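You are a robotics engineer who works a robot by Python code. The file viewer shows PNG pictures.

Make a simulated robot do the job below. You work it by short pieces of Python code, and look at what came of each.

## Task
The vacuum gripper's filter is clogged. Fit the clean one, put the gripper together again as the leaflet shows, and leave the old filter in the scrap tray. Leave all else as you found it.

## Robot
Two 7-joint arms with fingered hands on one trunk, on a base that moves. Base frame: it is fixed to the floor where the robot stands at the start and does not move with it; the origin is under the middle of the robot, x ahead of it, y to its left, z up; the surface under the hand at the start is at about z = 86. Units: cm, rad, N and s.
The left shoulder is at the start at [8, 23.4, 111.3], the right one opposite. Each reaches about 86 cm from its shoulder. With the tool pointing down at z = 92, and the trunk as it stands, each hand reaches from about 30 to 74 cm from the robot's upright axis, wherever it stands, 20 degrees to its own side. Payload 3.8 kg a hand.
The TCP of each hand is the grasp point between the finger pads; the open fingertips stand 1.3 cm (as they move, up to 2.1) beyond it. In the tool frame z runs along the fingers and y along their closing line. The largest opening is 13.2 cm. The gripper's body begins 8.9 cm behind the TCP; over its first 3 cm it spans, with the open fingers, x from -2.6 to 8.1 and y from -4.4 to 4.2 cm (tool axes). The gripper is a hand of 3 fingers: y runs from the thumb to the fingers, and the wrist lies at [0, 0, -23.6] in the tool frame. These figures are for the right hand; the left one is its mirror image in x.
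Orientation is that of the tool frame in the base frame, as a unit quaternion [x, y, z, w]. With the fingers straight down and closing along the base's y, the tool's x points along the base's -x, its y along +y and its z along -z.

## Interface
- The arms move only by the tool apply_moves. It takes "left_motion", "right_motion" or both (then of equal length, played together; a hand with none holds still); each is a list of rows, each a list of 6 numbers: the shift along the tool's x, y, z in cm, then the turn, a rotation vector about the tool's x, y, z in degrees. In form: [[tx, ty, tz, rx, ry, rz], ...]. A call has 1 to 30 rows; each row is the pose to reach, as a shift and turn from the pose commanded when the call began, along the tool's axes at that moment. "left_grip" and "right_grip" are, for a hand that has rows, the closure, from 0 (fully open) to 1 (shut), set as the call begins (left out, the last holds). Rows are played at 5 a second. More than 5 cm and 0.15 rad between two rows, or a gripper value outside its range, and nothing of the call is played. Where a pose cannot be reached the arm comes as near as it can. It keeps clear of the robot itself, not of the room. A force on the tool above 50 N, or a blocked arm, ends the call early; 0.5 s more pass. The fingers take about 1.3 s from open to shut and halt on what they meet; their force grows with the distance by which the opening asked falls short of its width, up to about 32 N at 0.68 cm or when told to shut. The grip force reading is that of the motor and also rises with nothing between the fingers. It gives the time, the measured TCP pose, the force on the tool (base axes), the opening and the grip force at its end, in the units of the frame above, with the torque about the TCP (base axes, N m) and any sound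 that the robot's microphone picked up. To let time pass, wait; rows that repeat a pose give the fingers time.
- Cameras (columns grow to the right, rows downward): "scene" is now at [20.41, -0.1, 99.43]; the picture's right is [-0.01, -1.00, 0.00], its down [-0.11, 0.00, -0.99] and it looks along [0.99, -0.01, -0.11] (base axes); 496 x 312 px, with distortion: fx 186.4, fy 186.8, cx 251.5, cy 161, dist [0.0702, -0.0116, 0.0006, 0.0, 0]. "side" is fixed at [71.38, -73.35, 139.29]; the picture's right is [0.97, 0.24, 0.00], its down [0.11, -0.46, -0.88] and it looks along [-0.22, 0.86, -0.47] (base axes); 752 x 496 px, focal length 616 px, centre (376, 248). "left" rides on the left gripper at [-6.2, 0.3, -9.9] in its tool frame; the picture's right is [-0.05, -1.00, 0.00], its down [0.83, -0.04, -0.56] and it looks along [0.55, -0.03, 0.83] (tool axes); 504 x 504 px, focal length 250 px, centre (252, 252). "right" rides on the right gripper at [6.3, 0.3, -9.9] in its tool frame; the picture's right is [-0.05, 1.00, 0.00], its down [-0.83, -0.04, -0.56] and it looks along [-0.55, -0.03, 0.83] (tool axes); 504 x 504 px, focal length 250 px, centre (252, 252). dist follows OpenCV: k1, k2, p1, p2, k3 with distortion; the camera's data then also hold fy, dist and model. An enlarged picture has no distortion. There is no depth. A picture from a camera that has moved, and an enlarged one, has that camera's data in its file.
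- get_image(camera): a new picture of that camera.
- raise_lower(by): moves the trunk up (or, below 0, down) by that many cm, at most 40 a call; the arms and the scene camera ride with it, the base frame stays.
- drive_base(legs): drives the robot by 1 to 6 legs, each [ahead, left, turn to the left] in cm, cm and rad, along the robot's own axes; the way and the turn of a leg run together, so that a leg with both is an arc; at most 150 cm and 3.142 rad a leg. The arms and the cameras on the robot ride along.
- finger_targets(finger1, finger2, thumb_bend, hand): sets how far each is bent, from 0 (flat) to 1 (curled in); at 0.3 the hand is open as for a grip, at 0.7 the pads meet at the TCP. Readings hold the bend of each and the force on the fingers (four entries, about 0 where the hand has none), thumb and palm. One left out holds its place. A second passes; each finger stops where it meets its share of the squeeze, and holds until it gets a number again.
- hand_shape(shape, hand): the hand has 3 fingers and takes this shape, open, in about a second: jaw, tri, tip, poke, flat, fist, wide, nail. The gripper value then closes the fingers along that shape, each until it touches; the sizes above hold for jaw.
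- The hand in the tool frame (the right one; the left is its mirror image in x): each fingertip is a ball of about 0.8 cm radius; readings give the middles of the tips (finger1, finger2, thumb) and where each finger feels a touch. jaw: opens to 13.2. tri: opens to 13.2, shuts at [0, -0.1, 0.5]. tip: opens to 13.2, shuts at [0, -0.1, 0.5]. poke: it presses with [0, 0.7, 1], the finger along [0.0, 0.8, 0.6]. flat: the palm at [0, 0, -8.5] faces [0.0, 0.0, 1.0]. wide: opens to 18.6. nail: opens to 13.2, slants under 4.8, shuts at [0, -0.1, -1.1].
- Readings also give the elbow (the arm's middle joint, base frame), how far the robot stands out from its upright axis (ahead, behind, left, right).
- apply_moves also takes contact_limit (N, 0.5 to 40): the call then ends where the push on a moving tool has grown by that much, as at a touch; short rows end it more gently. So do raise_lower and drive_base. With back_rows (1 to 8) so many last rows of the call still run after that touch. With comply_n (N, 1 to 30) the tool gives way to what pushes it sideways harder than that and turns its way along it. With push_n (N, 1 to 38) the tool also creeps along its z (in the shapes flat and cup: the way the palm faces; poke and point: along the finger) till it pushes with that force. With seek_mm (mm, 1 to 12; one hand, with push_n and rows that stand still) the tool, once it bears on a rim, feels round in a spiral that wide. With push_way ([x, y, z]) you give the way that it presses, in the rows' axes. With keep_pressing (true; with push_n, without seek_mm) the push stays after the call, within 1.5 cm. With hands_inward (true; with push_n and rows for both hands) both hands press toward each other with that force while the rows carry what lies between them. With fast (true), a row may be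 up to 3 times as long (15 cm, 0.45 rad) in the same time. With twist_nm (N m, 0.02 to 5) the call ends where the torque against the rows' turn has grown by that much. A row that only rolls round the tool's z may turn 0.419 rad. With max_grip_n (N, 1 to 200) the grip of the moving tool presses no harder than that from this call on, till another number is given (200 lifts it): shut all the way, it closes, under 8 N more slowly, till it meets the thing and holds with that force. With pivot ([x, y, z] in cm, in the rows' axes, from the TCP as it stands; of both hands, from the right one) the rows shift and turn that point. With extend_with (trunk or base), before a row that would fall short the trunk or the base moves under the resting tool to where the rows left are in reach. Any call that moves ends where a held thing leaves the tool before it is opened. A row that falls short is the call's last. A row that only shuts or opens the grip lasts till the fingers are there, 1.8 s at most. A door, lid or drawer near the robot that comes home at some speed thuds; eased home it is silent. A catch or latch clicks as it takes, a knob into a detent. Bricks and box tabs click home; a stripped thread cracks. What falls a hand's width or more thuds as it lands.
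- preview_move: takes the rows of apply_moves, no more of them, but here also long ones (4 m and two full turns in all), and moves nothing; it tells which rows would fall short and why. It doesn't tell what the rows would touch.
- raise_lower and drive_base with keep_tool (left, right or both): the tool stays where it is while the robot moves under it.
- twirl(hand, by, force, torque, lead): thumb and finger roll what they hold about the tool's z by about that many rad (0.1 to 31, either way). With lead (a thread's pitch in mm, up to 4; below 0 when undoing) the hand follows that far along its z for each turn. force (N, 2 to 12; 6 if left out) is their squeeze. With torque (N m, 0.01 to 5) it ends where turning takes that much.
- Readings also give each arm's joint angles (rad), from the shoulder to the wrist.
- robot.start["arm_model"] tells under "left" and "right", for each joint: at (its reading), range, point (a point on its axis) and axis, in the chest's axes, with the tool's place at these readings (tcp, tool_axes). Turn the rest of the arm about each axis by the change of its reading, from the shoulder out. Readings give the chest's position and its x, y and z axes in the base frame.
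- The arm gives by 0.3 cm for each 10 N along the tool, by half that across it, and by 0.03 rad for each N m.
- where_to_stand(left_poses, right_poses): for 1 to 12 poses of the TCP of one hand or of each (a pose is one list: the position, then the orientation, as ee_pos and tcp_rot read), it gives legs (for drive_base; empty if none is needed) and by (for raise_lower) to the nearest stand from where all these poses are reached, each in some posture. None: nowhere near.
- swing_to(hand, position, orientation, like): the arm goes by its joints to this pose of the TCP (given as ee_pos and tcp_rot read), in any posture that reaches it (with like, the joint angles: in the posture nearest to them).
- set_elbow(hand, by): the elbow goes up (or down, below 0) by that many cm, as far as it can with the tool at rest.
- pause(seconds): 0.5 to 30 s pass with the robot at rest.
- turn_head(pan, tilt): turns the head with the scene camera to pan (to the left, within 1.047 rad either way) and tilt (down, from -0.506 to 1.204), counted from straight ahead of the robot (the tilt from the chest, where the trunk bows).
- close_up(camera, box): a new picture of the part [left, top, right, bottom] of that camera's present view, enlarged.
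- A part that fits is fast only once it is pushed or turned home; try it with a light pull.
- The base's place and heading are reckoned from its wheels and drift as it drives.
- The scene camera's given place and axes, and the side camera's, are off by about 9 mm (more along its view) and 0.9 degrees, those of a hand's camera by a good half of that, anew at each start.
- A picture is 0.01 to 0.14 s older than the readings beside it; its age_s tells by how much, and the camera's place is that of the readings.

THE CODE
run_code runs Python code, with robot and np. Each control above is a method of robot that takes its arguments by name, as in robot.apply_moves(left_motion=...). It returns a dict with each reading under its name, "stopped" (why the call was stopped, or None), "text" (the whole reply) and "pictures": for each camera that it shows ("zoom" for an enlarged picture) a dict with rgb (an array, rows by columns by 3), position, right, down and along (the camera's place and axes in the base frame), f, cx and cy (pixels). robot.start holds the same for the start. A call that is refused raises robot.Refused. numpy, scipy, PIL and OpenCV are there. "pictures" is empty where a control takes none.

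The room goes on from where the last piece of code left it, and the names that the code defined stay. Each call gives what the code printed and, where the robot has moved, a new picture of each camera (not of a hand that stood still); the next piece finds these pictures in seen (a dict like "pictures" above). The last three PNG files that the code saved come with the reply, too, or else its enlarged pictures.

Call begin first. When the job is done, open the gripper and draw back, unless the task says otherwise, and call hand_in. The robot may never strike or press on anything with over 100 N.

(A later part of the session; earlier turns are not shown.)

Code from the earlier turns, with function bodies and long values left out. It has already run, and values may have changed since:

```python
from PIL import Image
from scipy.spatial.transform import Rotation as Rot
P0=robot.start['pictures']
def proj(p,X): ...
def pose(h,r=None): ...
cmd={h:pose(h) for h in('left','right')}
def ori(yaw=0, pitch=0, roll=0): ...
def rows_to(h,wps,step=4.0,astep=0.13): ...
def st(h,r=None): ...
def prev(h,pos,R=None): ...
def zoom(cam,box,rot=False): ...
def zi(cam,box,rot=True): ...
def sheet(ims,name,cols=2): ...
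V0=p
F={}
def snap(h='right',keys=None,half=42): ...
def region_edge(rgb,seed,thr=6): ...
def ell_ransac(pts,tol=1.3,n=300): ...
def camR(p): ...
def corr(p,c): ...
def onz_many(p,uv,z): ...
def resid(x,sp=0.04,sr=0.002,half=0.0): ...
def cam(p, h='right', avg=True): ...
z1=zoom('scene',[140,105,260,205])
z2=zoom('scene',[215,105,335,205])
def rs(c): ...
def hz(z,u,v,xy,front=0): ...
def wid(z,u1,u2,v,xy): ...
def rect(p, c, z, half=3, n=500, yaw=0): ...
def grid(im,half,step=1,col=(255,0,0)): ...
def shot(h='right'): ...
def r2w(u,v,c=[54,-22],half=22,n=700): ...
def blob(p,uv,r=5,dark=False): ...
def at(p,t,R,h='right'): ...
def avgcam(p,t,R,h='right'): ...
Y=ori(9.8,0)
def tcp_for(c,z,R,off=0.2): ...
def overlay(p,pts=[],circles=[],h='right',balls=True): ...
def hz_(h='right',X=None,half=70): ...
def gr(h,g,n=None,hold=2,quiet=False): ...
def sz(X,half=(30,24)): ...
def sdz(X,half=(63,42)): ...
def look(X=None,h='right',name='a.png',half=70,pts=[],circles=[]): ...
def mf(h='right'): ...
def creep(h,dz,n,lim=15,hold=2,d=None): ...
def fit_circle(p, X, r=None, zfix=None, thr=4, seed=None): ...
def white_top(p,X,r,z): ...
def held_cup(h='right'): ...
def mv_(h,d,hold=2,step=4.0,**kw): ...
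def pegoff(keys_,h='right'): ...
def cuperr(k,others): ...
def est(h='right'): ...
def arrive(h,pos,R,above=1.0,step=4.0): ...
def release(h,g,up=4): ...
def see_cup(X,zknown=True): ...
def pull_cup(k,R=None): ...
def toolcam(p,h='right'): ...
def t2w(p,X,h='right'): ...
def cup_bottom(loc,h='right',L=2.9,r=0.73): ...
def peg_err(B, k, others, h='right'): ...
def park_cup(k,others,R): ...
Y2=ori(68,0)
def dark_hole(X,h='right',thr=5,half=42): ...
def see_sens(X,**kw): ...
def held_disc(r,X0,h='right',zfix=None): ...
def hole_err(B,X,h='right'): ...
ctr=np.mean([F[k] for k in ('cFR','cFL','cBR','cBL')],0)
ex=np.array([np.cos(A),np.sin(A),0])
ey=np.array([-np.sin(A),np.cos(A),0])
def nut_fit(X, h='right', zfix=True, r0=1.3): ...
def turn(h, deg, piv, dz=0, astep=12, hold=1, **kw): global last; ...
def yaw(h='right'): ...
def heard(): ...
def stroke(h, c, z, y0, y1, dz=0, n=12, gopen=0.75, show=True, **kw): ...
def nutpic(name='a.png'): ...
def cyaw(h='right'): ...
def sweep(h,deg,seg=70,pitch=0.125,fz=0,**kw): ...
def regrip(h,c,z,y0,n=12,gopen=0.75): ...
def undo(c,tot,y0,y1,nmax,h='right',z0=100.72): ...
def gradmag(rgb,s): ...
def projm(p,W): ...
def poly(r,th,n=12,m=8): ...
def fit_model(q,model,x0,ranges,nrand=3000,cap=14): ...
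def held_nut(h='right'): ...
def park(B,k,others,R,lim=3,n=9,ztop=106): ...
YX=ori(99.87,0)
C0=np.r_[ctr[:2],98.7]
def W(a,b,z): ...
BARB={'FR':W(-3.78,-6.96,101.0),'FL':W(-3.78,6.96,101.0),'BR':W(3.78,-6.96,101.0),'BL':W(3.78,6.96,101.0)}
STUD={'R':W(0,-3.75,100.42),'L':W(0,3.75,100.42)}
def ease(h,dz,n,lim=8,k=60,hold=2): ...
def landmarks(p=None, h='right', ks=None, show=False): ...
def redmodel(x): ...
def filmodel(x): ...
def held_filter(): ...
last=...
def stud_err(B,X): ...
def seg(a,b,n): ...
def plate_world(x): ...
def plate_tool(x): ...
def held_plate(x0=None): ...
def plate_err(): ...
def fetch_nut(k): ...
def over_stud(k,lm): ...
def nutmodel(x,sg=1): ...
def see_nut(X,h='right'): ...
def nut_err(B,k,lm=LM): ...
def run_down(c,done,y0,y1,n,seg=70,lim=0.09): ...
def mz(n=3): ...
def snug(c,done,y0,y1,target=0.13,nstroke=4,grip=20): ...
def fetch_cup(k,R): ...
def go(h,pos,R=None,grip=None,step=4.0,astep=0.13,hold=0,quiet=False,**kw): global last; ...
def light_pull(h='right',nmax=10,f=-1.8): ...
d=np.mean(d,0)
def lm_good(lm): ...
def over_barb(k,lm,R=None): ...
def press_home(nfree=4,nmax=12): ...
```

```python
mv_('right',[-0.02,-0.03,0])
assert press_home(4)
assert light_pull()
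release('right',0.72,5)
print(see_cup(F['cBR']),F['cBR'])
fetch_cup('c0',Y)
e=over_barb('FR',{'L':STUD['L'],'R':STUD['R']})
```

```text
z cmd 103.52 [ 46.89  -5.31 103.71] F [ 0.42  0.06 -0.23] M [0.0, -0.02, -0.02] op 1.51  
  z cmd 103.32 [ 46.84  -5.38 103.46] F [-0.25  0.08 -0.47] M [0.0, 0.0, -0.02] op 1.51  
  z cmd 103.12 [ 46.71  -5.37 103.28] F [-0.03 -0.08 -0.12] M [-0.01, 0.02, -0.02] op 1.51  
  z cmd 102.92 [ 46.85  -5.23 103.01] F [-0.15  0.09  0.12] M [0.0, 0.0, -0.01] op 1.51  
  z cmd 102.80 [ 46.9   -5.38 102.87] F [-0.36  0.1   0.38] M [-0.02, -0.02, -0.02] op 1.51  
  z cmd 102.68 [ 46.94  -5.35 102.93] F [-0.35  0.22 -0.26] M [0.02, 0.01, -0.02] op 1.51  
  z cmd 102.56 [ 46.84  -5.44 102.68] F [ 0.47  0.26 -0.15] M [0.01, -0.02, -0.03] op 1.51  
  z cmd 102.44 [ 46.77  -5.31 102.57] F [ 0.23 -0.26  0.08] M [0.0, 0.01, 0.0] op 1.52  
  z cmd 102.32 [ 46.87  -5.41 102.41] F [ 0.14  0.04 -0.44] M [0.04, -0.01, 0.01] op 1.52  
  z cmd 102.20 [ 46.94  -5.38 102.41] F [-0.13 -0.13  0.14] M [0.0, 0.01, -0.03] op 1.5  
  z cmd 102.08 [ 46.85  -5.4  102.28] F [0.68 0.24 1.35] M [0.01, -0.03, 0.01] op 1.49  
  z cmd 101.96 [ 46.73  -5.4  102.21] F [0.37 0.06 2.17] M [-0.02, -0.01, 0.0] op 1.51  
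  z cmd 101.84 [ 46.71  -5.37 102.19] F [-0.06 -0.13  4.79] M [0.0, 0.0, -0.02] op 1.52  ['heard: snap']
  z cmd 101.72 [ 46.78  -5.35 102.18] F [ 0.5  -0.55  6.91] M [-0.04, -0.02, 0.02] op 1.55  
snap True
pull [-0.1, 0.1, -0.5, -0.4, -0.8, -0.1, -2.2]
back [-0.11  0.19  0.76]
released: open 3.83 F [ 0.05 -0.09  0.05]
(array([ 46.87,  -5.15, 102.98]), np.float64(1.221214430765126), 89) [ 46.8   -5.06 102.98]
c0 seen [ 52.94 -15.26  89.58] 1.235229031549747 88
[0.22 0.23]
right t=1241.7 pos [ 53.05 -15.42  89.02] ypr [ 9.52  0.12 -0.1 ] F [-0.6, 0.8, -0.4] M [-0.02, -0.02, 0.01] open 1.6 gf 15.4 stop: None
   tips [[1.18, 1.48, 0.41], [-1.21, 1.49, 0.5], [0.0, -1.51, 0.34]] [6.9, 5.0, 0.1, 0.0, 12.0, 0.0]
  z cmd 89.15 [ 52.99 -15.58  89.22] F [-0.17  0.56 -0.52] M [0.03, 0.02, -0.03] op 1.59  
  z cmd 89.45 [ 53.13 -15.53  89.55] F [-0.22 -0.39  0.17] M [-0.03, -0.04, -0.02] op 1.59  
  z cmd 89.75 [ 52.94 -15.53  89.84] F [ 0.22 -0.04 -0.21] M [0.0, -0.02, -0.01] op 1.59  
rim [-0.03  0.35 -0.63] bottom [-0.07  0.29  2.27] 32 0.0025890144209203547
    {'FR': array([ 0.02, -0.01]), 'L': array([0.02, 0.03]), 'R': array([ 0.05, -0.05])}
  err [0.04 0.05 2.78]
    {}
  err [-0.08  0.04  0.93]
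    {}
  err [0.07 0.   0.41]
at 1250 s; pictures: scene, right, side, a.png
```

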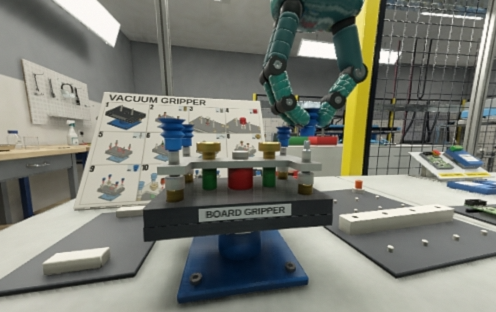

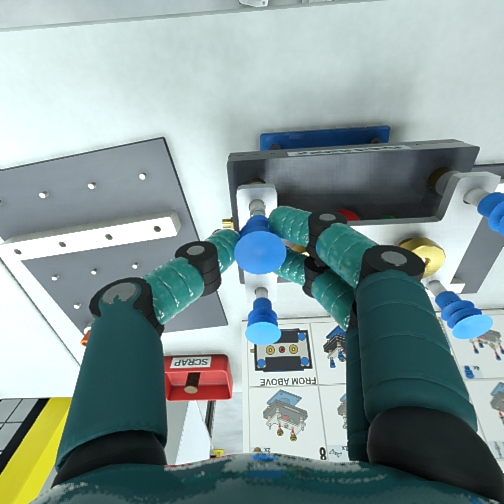

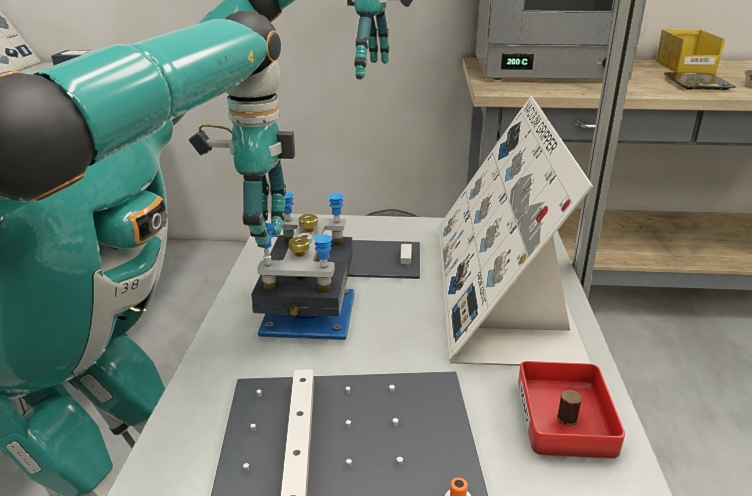

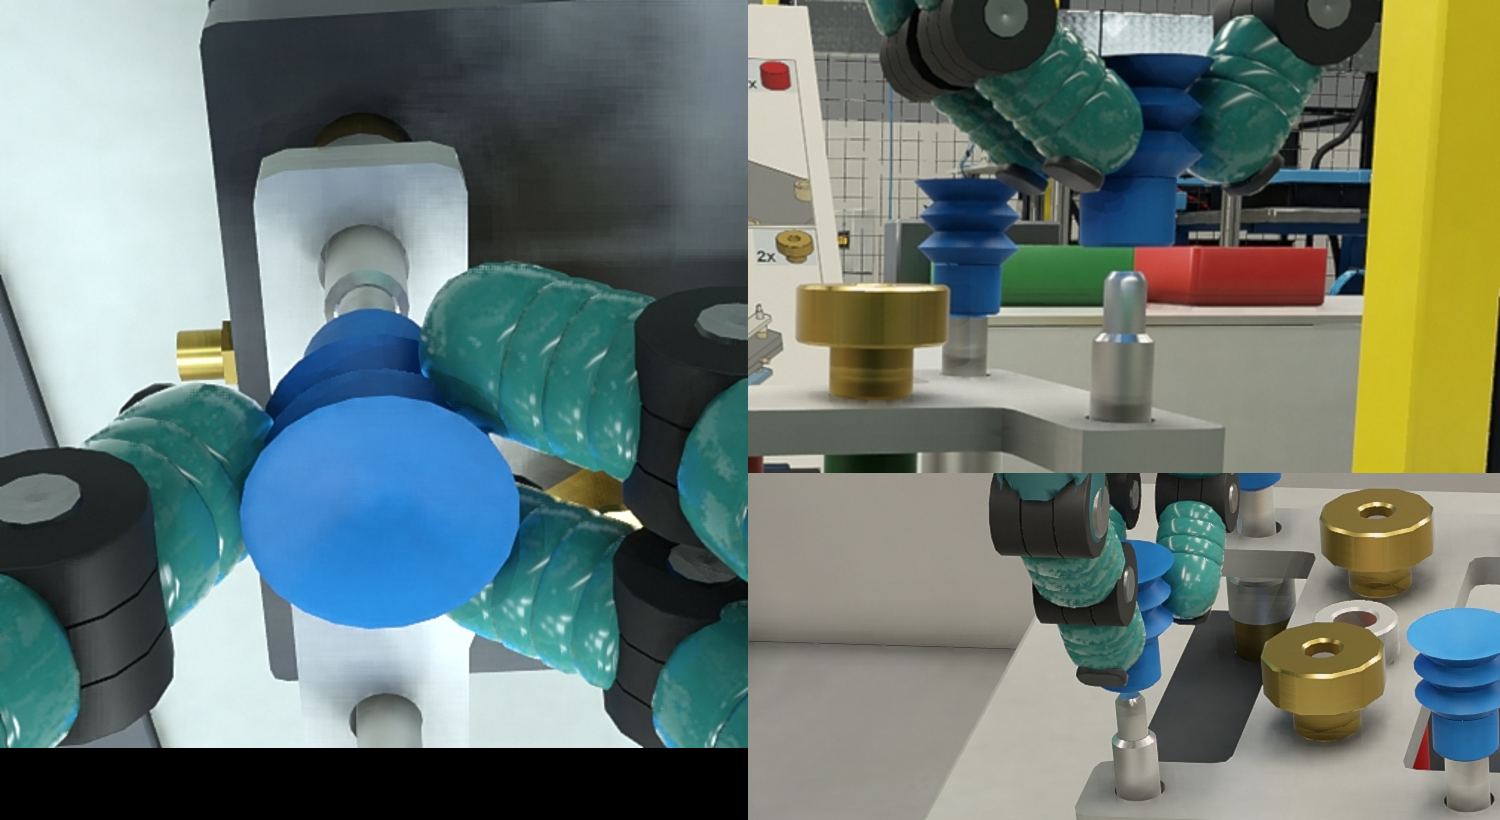

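```python
mv_('right',[-0.02,0,0])
assert press_home(4)
assert light_pull()
release('right',0.72,5)
print(see_cup(F['cFR']),F['cFR'])
R=ori(-20,0); X=np.r_[F['ring'][:2],89.92]
go('right',[*cmd['right'][0][:2],107.5],None,quiet=True)
go('right',[60,-22,106],ori(0,0),grip=0.76,quiet=True)
go('right',[X[0],X[1],98],R,quiet=True)
arrive('right',tcp_for(X,92.7,R,0.27),R)
c,r,n=see_sens(X,r=0.49,zfix=X[2]); print(c,r,n); assert n>60 and abs(r-0.49)<0.04 and np.linalg.norm(c-X)<0.6
e=tcp_for(c,0,R,0.27)-est(); print(e[:2])
mv_('right',[e[0]*0.8,e[1]*0.8,89.45-92.7],step=0.8,hold=2)
gr('right',1.0,16,hold=8); assert 0.5<last['right_opening']<1.0
assert ease('right',0.3,4,lim=6)
mv_('right',[0,0,4],step=1,hold=0)
go('right',[60,-22,107.5],ori(20,0),quiet=True)
go('right',[*C0[:2],107.5],YX,quiet=True,hold=1)
loc,_,n=held_disc(0.491,[0,0.3,-0.35]); print(loc,n); Bs=loc+[0,0,3.0]
BOSS=np.r_[ctr[:2],99.7]
arrive('right',BOSS-YX.apply(Bs)+[0,0,3.2],YX)
o0=lm_good(STUD); p=hz_('right',BOSS,42)
x,s,im=fit_model(p,lambda x:np.concatenate([poly(0.57,0,24,2),poly(0.95,0,24,2)])+[x[0],x[1],99.7],BOSS[:2],[0.3,0.3],400,cap=8); print(x-BOSS[:2],s); im.save('b.png')
ob=x-BOSS[:2]
e=t2w(p,Bs)-BOSS-np.r_[ob,0]; print(e)
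look(BOSS+[0,0,1.5]);
```

```text
z cmd 103.27 [ 39.43  -6.71 103.4 ] F [-0.1  -0.11  0.26] M [0.0, 0.02, 0.01] op 1.61  
  z cmd 103.07 [ 39.22  -6.72 103.29] F [ 0.37  0.47 -0.03] M [-0.02, -0.02, -0.02] op 1.61  
  z cmd 102.87 [ 39.47  -6.77 103.02] F [-0.09 -0.06  0.01] M [0.0, -0.03, 0.02] op 1.61  
  z cmd 102.67 [ 39.41  -6.74 102.87] F [-0.04 -0.05 -0.42] M [0.0, 0.0, -0.01] op 1.61  
  z cmd 102.55 [ 39.46  -6.79 102.74] F [ 0.2  -0.12  0.19] M [0.0, -0.03, -0.02] op 1.61  
  z cmd 102.43 [ 39.45  -6.62 102.57] F [ 0.06  0.4  -0.05] M [-0.04, 0.0, 0.02] op 1.61  
  z cmd 102.31 [ 39.18  -6.65 102.38] F [ 0.68  0.47 -0.05] M [0.02, -0.01, 0.0] op 1.64  
  z cmd 102.19 [ 39.22  -6.73 102.42] F [0.48 0.65 0.22] M [0.02, -0.01, 0.01] op 1.64  
  z cmd 102.07 [ 39.23  -6.67 102.4 ] F [ 0.05 -0.06  0.32] M [0.01, 0.01, 0.01] op 1.64  
  z cmd 101.95 [ 39.3   -6.71 102.19] F [0.3  0.32 1.39] M [-0.03, -0.03, -0.05] op 1.64  
  z cmd 101.83 [ 39.32  -6.69 102.16] F [0.75 0.18 4.48] M [-0.01, -0.01, -0.03] op 1.65  ['heard: snap']
  z cmd 101.71 [ 39.33  -6.66 102.15] F [0.22 0.05 6.67] M [0.0, 0.0, 0.0] op 1.61  
snap True
pull [-0.8, -0.2, -1.0, -1.1, -2.5]
back [ 0.39 -0.1  -0.83]
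released: open 3.73 F [0.08 0.07 0.03]
(array([ 39.46,  -6.43, 102.98]), np.float64(1.2381654894020107), 88) [ 39.36  -6.35 102.98]
[ 68.64 -29.27  89.92] 0.49461806051733215 90
[0.15 0.12]
right t=1281.2 pos [ 68.6  -29.64  89.76] ypr [-20.04   0.17  -0.38] F [-0.6, 0.4, -0.5] M [0.05, 0.0, 0.03] open 0.82 gf 15.8 stop: None
   tips [[1.16, 1.01, 0.5], [-1.11, 1.08, 0.5], [0.02, -1.24, 0.35]] [7.2, 6.9, 0.0, 0.0, 14.1, 0.1]
  z cmd 89.75 [ 68.54 -29.64  89.93] F [-0.26 -0.28 -0.12] M [-0.02, -0.01, -0.02] op 0.82  
  z cmd 90.05 [ 68.53 -29.65  90.27] F [-0.29 -0.08  0.1 ] M [0.01, -0.01, 0.02] op 0.82  
  z cmd 90.35 [ 68.51 -29.57  90.62] F [-0.08 -0.01  0.17] M [0.04, -0.01, 0.0] op 0.82  
  z cmd 90.65 [ 68.64 -29.67  90.84] F [ 0.06 -0.06 -0.43] M [-0.01, -0.01, -0.03] op 0.82  
[-0.03  0.37 -0.48] 90
    {'R': array([-0.08, -0.05])}
[ 0.04 -0.06] 5.5618896484375
[-0.01 -0.12  3.29]
at 1291 s; pictures: scene, right, side, b.png, a.png
```

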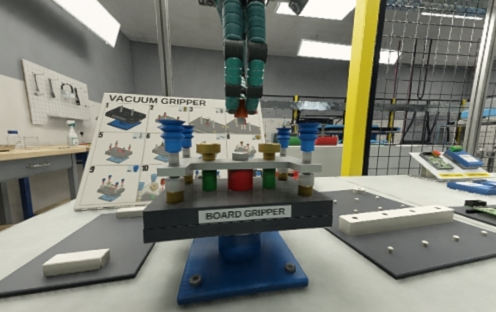

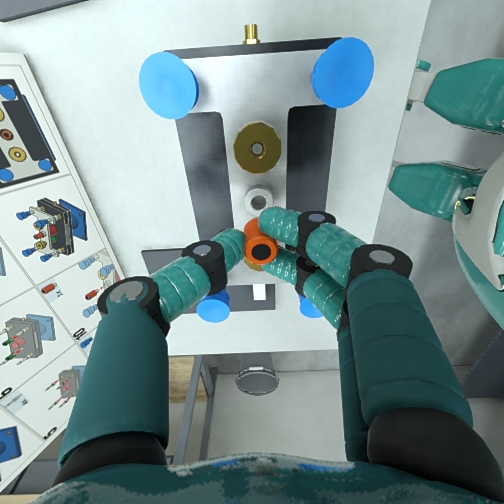

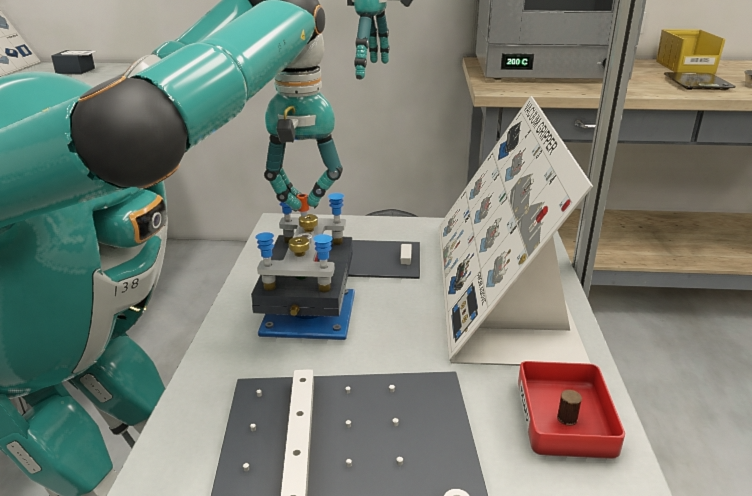

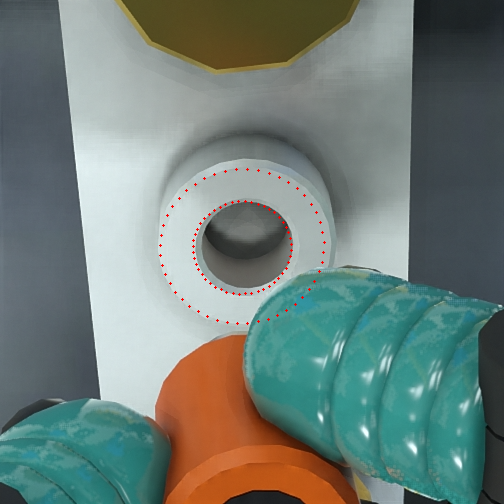

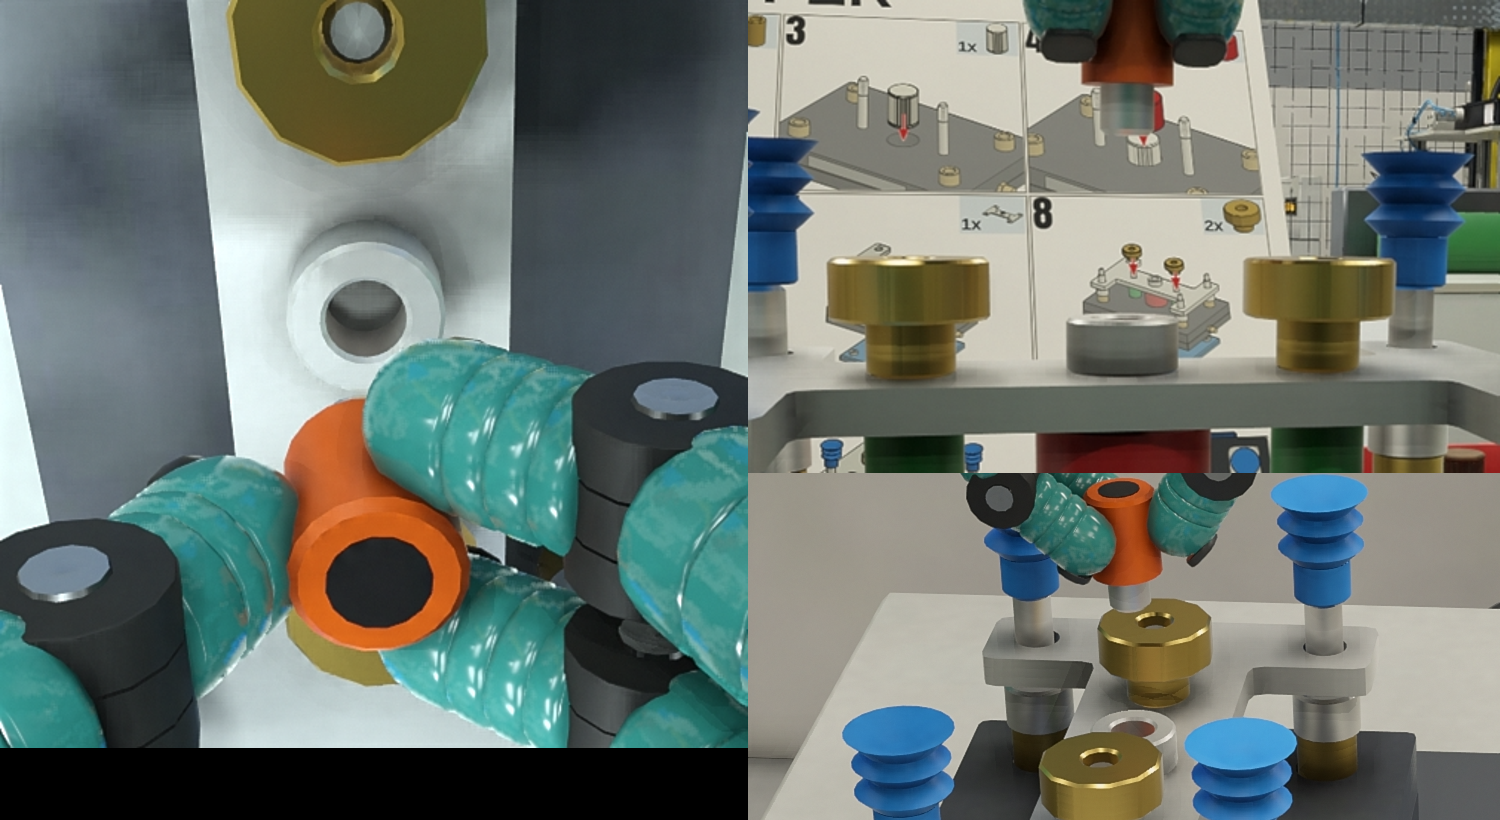

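```python
mv_('right',[-0.03,0.1,-2.85],step=0.8)
o1=lm_good(STUD)
if 'R' in o1: print(t2w(hz_('right',BOSS,42),Bs)-BOSS-np.r_[np.array([0,-0.06])+o1['R']-o0['R'],0])
a=zoom('scene',[200,125,283,177]); b=sdz(BOSS+[0,0,0.5],(63,42))
sheet([Image.fromarray(a['rgb']).resize((992,624)),Image.fromarray(b['rgb']).crop((226,98,526,398)).resize((624,624))],'a.png',1)
```

```text
{'R': array([-0.08, -0.08]), 'L': array([-0.09, -0.03])}
[0.03 0.14 0.55]
at 1292 s; pictures: scene, right, side, a.png
```

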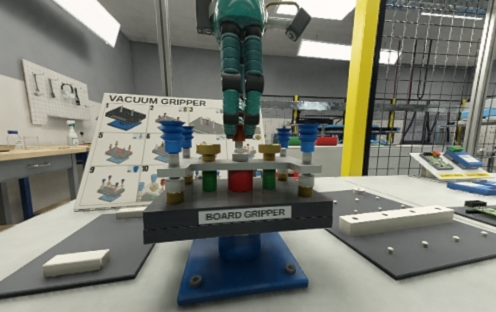

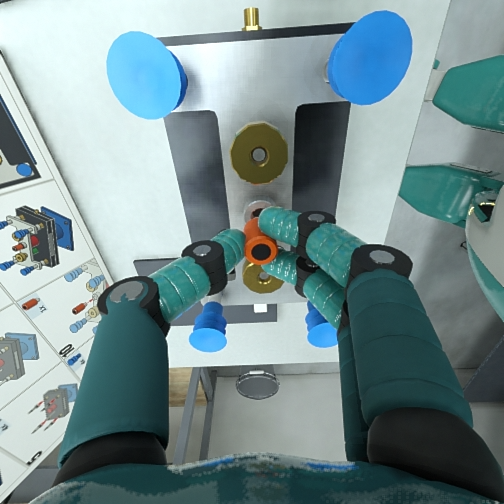

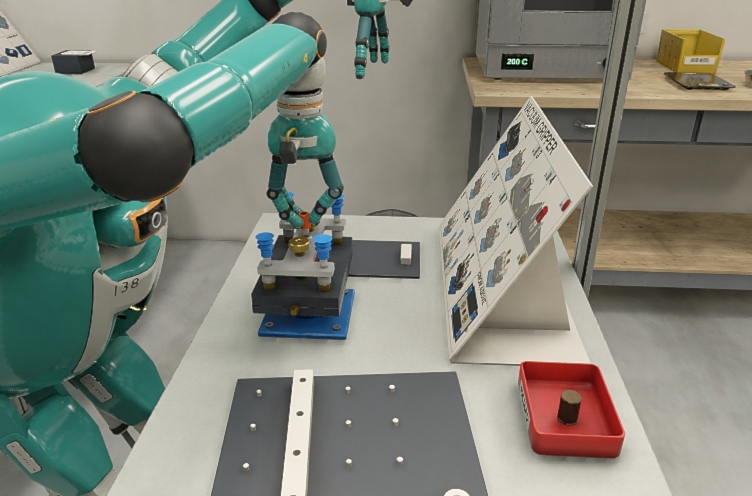

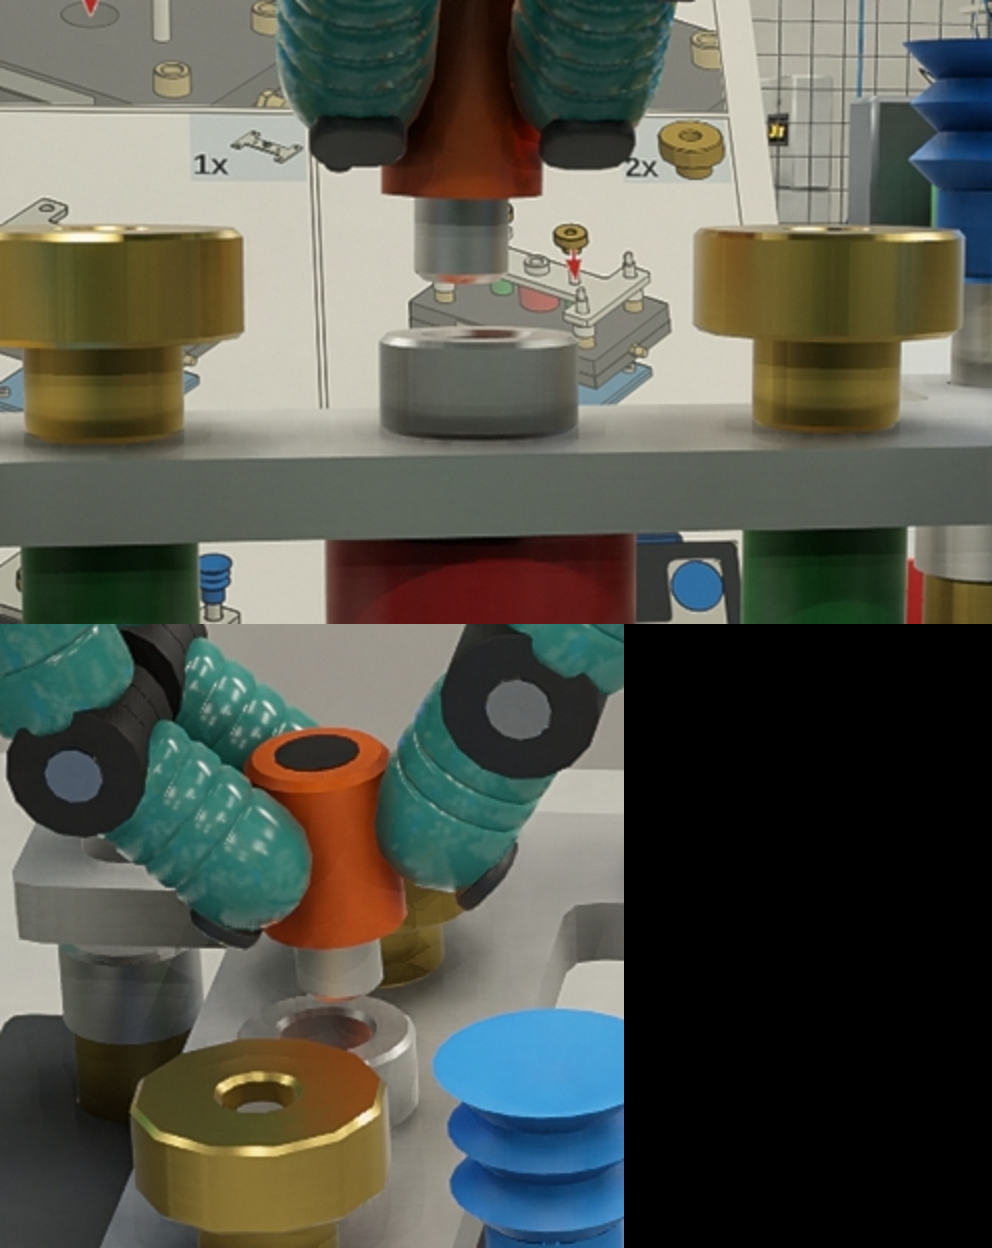

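```python
u0=proj(b,BOSS);u1=proj(b,BOSS+[0,0,3]); print('vertical in side zoom',(u1-u0)*2.08,'px/cm',np.linalg.norm(proj(b,BOSS+ex)-u0)*2.08)
lean=((341-317)+(u1-u0)[0]*2.08)/(np.linalg.norm(proj(b,BOSS+ex)-u0)*2.08)/3.0; print(np.degrees(lean))
p0,R0=cmd['right']; tip=p0+R0.apply(Bs+[0,-lean*3,0])
R1=Rot.from_rotvec(ey*lean*0.9)*R0
go('right',tip+[-0.12,-0.19,-0.15]-R1.apply(Bs+[0,-lean*3,0]),R1,hold=2)
def two(X,name='a.png'):
    a=zoom('scene',[200,125,283,177]); b=sdz(X,(63,42))
    sheet([Image.fromarray(a['rgb']).resize((992,624)).crop((200,0,824,624)),Image.fromarray(b['rgb']).crop((226,98,526,398)).resize((624,624))],name,2)
two(BOSS+[0,0,0.5])
```

```text
vertical in side zoom [ -14.35 -232.57] px/cm 84.4338589797616
2.1825546631934998
right t=1293.1 pos [ 42.23   1.18 102.49] ypr [99.49 -0.01  2.11] F [0.3, -0.1, -0.2] M [0.0, 0.0, -0.02] open 0.79 gf 16.3 stop: None
at 1293 s; pictures: scene, side, a.png
```

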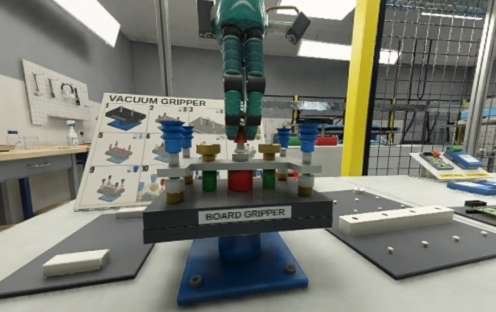

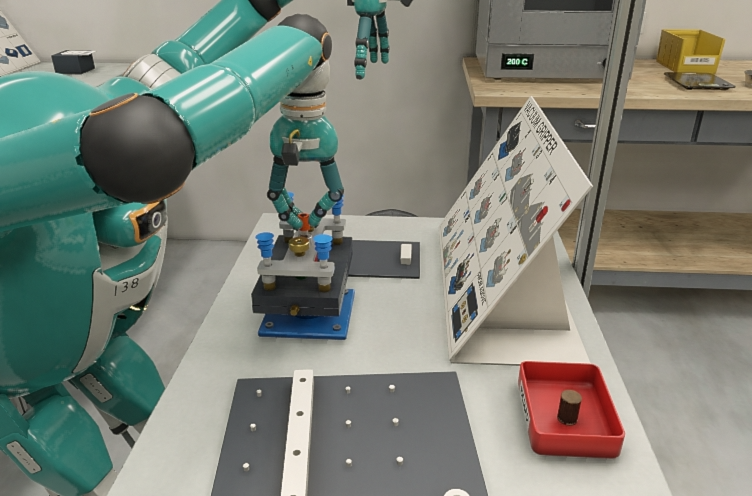

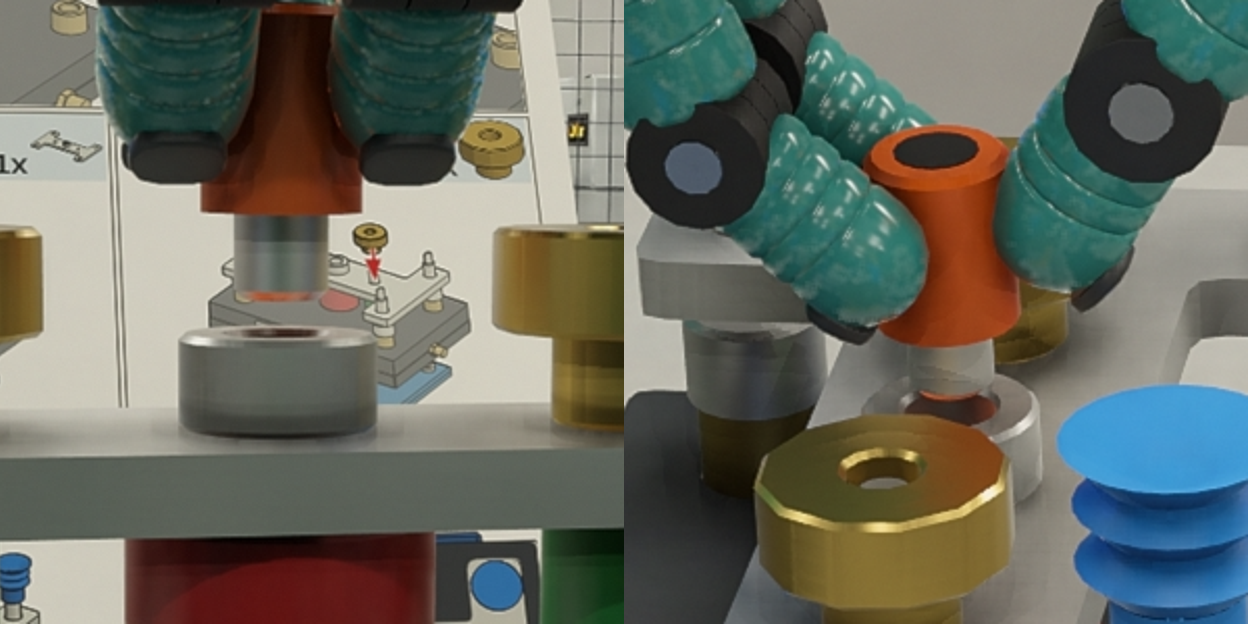

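```python
mv_('right',[0,0.02,0])
s_=press_home(3,13)
two(BOSS+[0,0,0.5])
if s_: print(light_pull(nmax=5))
```

```text
z cmd 102.21 [ 42.21   1.11 102.25] F [-0.57  0.15  0.01] M [-0.01, 0.0, 0.01] op 0.79  
  z cmd 102.01 [ 42.22   1.07 102.06] F [-0.33  0.2   0.13] M [0.0, -0.02, -0.02] op 0.79  
  z cmd 101.81 [ 42.25   1.24 102.01] F [-0.22 -0.01  0.01] M [-0.01, 0.0, 0.01] op 0.79  
  z cmd 101.69 [ 42.32   1.19 101.84] F [ 0.14 -0.52 -0.25] M [-0.02, 0.02, 0.0] op 0.79  
  z cmd 101.57 [ 42.27   1.1  101.67] F [ 0.35  0.27 -0.32] M [-0.03, -0.01, 0.01] op 0.79  
  z cmd 101.45 [ 42.22   1.06 101.53] F [-0.27 -0.07 -0.04] M [0.01, 0.01, 0.0] op 0.79  
  z cmd 101.33 [ 42.22   1.12 101.41] F [ 0.32  0.63 -0.15] M [0.04, -0.02, -0.01] op 0.79  
  z cmd 101.21 [ 42.29   1.08 101.35] F [-0.23  0.39  0.29] M [0.04, -0.03, 0.0] op 0.79  
  z cmd 101.09 [ 42.29   1.1  101.3 ] F [0.49 0.03 1.9 ] M [-0.02, 0.05, -0.01] op 0.8  
  z cmd 100.97 [ 42.3    1.07 101.29] F [-0.3   0.96  4.89] M [-0.05, 0.0, 0.04] op 0.81  ['heard: snap']
  z cmd 100.85 [ 42.3    1.08 101.27] F [ 0.39 -0.45  6.53] M [-0.02, 0.02, 0.05] op 0.81  
snap True
pull [0.5, -2.2]
back [-0.75 -0.18  0.94]
True
at 1305 s; pictures: scene, right, side, a.png
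```

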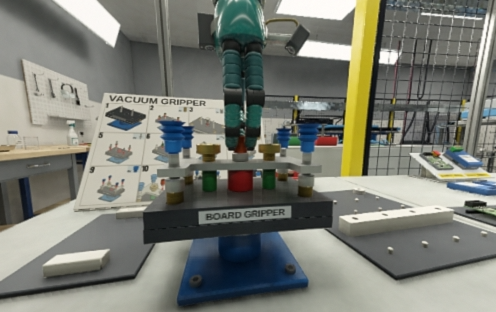

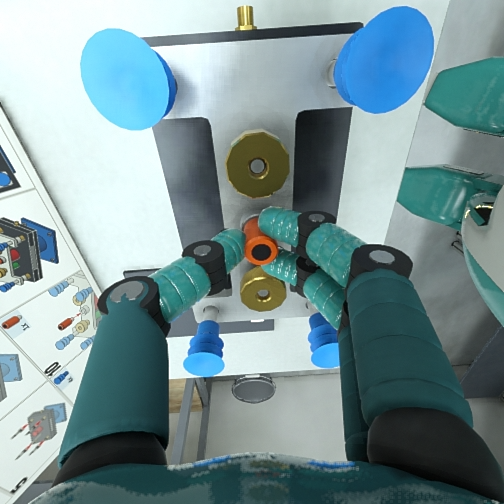

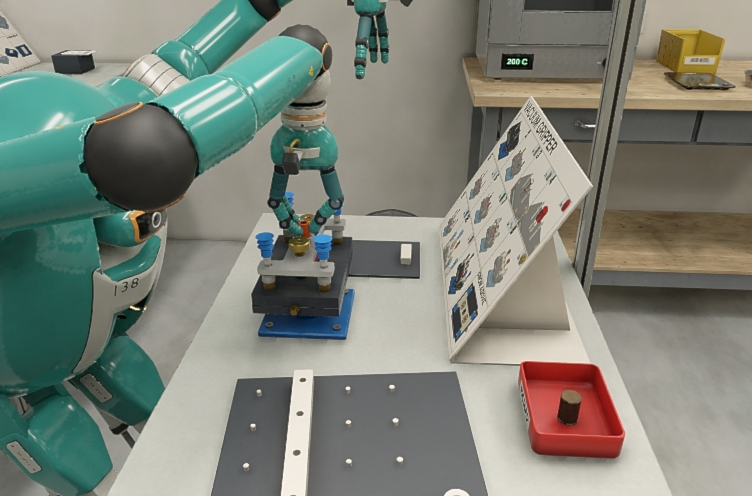

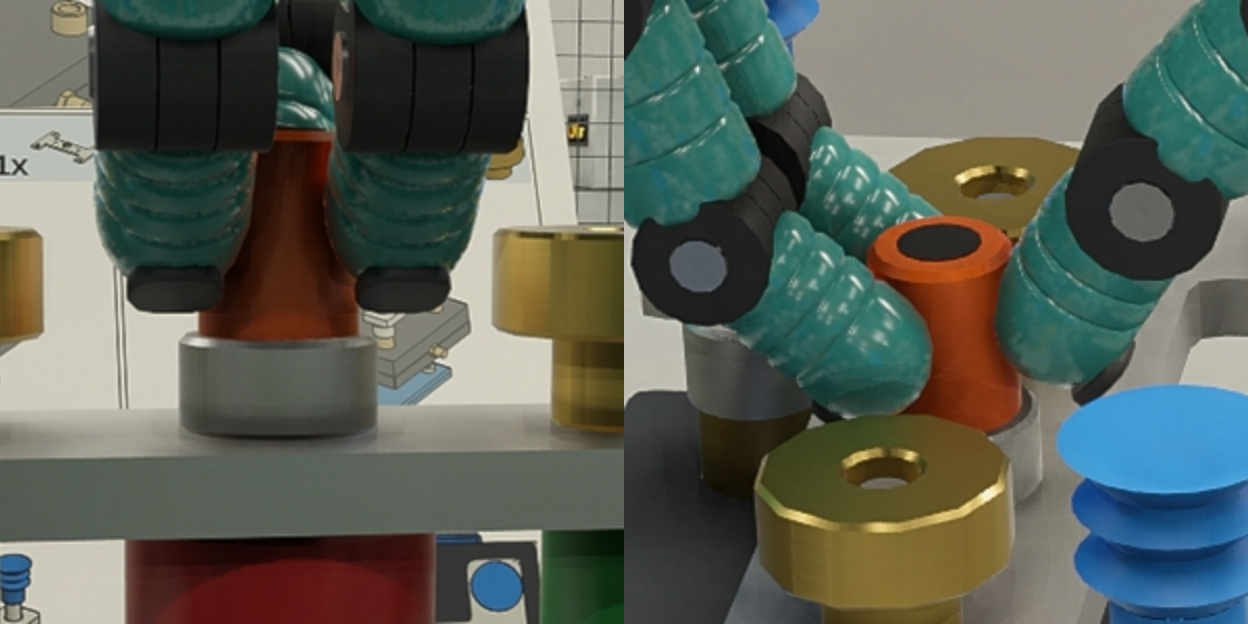

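```python
release('right',0.76,8)
go('right',[42,1,113],ori(0,0),grip=0.0,hold=3)
top=shot()
go('right',[41,-18,114],ori(0,0),hold=2)
last=robot.pause(seconds=2); print(heard())
n1=zoom('scene',[140,105,260,205]);n2=zoom('scene',[215,105,335,205])
sheet([Image.fromarray(z['rgb']).resize((744,468)) for z in (z1,z2,n1,n2)],'a.png',2)
s0=Image.fromarray(P0['side']['rgb']); s1=Image.fromarray(robot.get_image(camera='side')['pictures']['side']['rgb'])
sheet([s0,s1],'b.png',2)
sheet([Image.fromarray(V0['rgb']).resize((756,756)),Image.fromarray(top['rgb']).resize((756,756))],'c.png',2)
print(last['text'])
```

```text
released: open 3.29 F [-0.24 -0.12  0.49]
right t=1312.5 pos [ 42.1    0.97 113.16] ypr [-0.34  0.11 -0.  ] F [0.0, -0.6, 0.9] M [-0.01, -0.01, -0.01] open 13.13 gf 0.1 stop: None
right t=1314.1 pos [ 41.19 -17.77 114.08] ypr [-0.34  0.    0.  ] F [0.0, -0.7, 0.2] M [0.0, 0.04, 0.0] open 13.13 gf 0.1 stop: None
[]
time: 1316.1
left_ee_pos: [41.1, 42.86, 115.69]
left_tcp_rot: [0.0, 1.0, 0.0, 0.0]
left_ft_force: [0.3, 0.4, 0.1]
left_mean force: [-0.03, 0.17, 0.09]
left_moment: [-0.04, -0.03, -0.01]
left_opening: 13.19
left_grip_force: 0.1
left_shape: jaw
left_bend: [0.3, 0.3, 0.3]
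left_finger forces: [0.0, 0.0, 0.0, 0.1, 0.0, 0.0]
left_fingertips: [[-1.2, 7.43, 0.47], [1.14, 7.35, 0.53], [-0.05, -7.47, 0.39]]
left_joint angles: [2.889, 1.742, -1.948, 1.599, -1.143, 2.007, -1.143]
left_elbow: [16.13, 51.51, 126.04]
right_ee_pos: [41.19, -17.8, 114.08]
right_tcp_rot: [0.003, 1.0, 0.0, 0.0]
right_ft_force: [-0.5, 0.3, -0.3]
right_mean force: [0.12, -0.09, 0.16]
right_moment: [0.01, 0.02, 0.0]
right_opening: 13.13
right_grip_force: 0.1
right_shape: tip
right_bend: [0.3, 0.3, 0.29]
right_finger forces: [0.1, 0.0, 0.0, 0.0, 0.1, 0.1]
right_fingertips: [[1.21, 7.43, 0.5], [-1.23, 7.46, 0.52], [-0.03, -7.37, 0.45]]
right_joint angles: [2.505, 1.3, -1.396, 1.831, 2.19, -1.826, -0.412]
right_elbow: [27.24, -42.89, 128.91]
trunk travel left (down, up): [-40.2, 8.0]
robot x, y, heading: [0.53, 0.22, -0.0]
stands out: [49.8, 28.0, 58.4, 49.4]
chest position: [3.4, -0.04, 110.1]
chest axes: [[0.9155, 0.0, -0.4024], [0.0, 1.0, 0.0], [0.4024, 0.0, 0.9155]]
head pan, tilt: [-0.009, 0.11]
at 1316 s; pictures: scene, right, side, a.png, b.png, c.png
```

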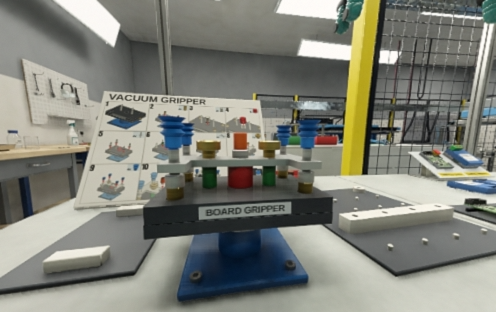

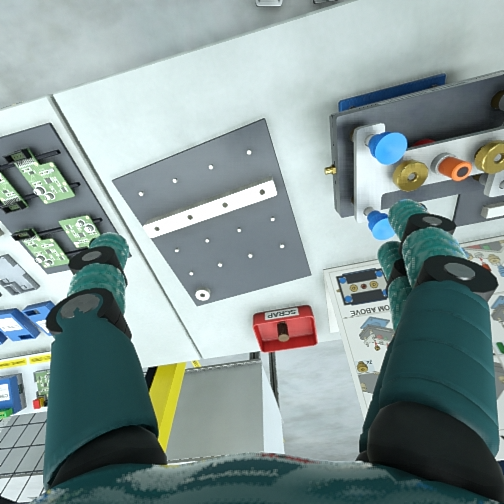

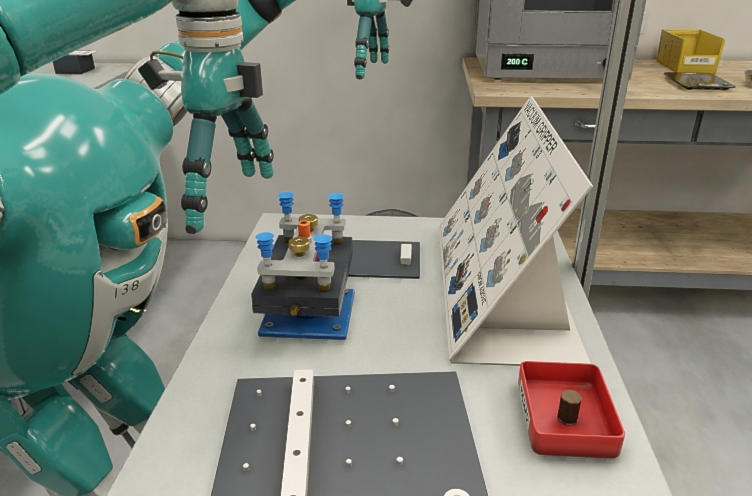

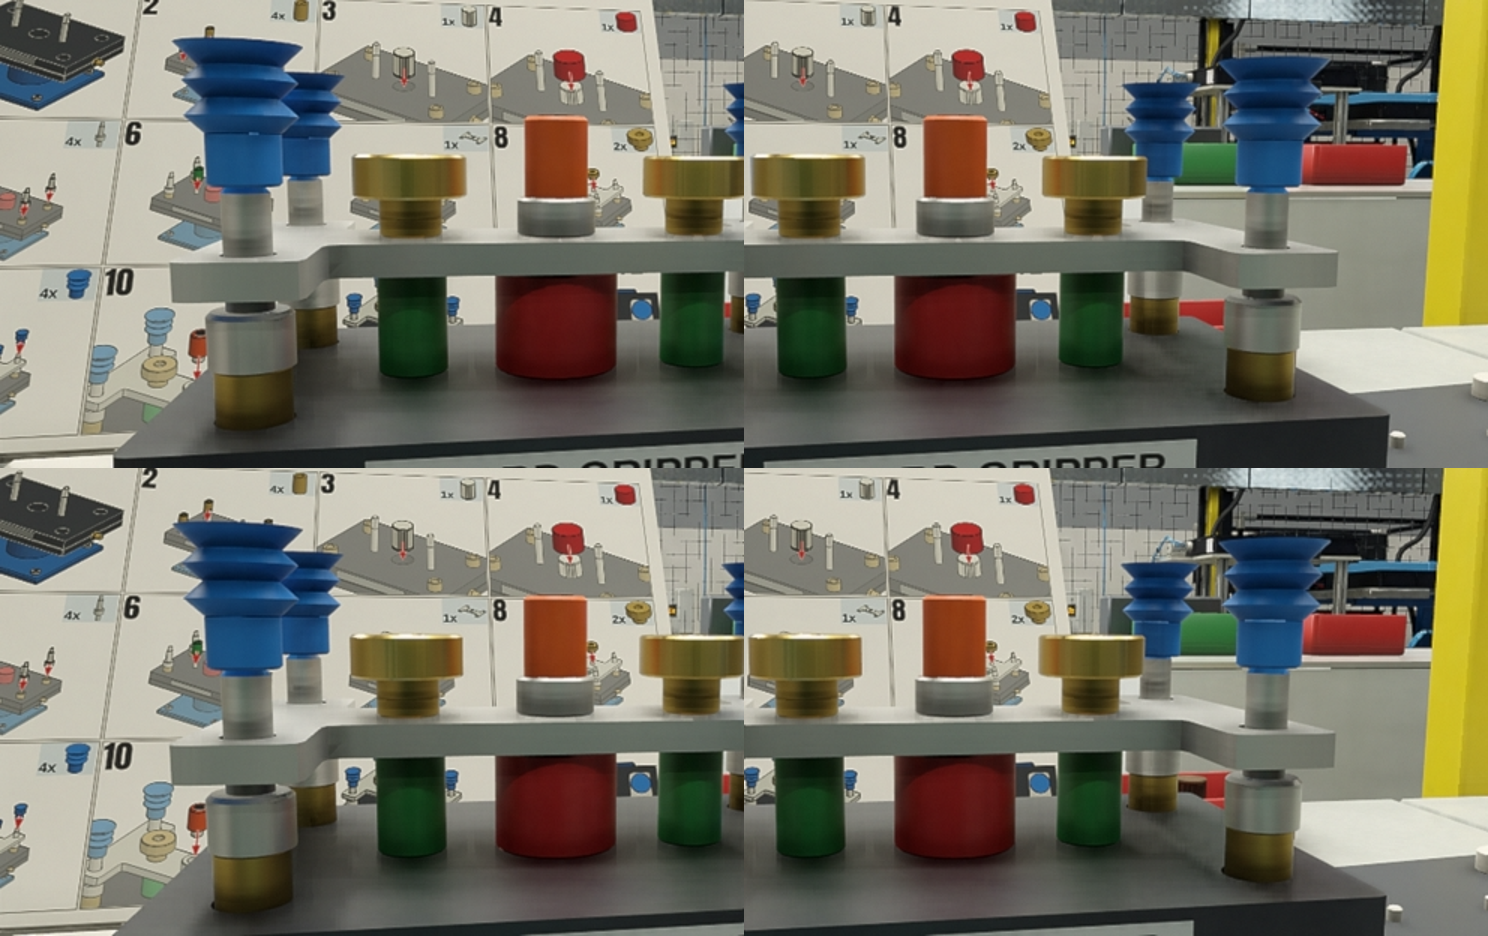

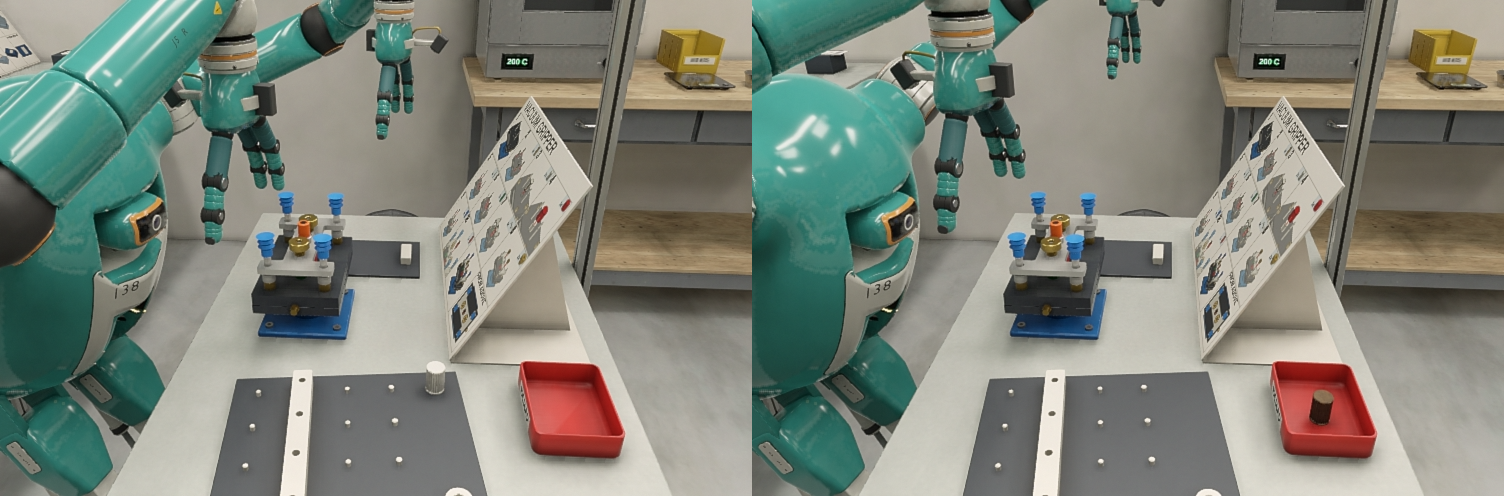

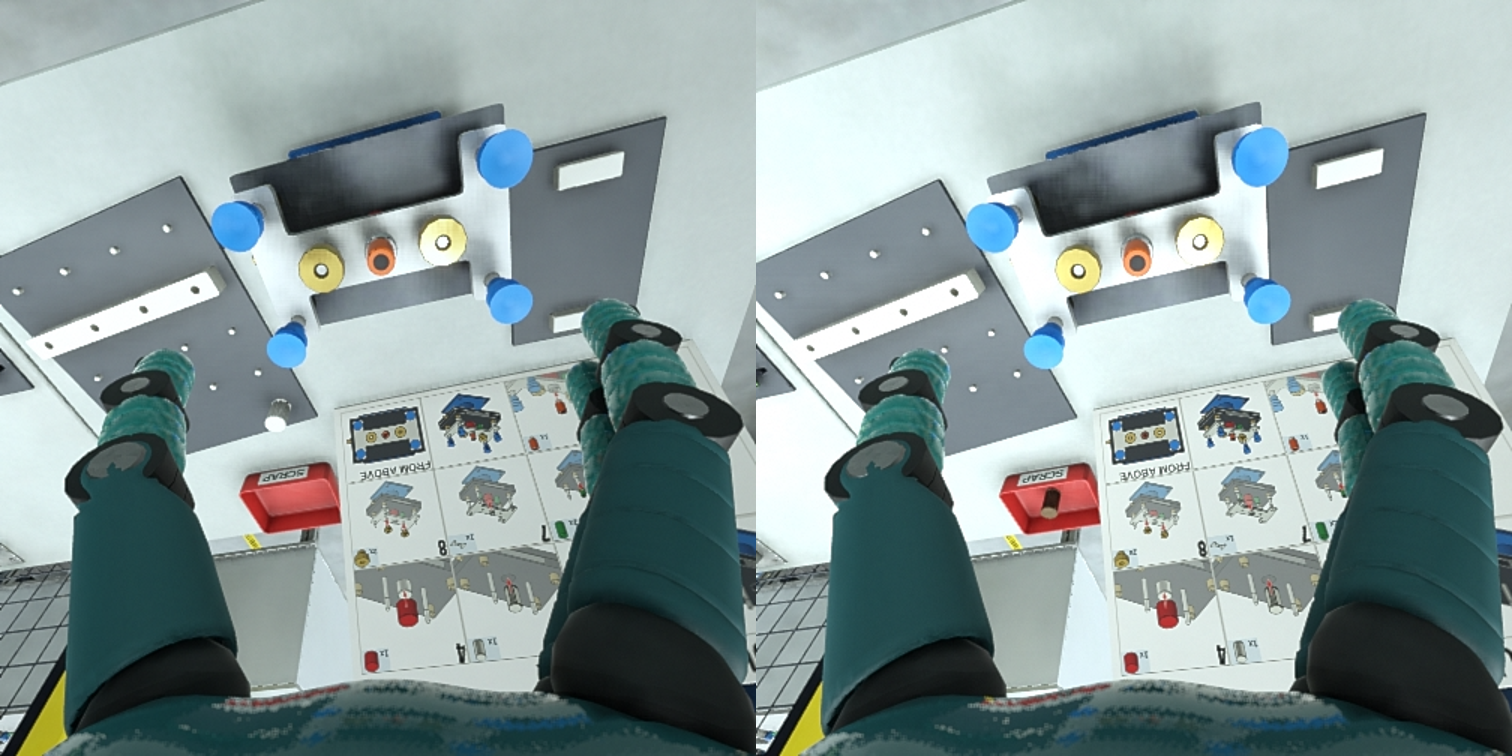

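Request:
hand_in()

```text
Handed in.
```

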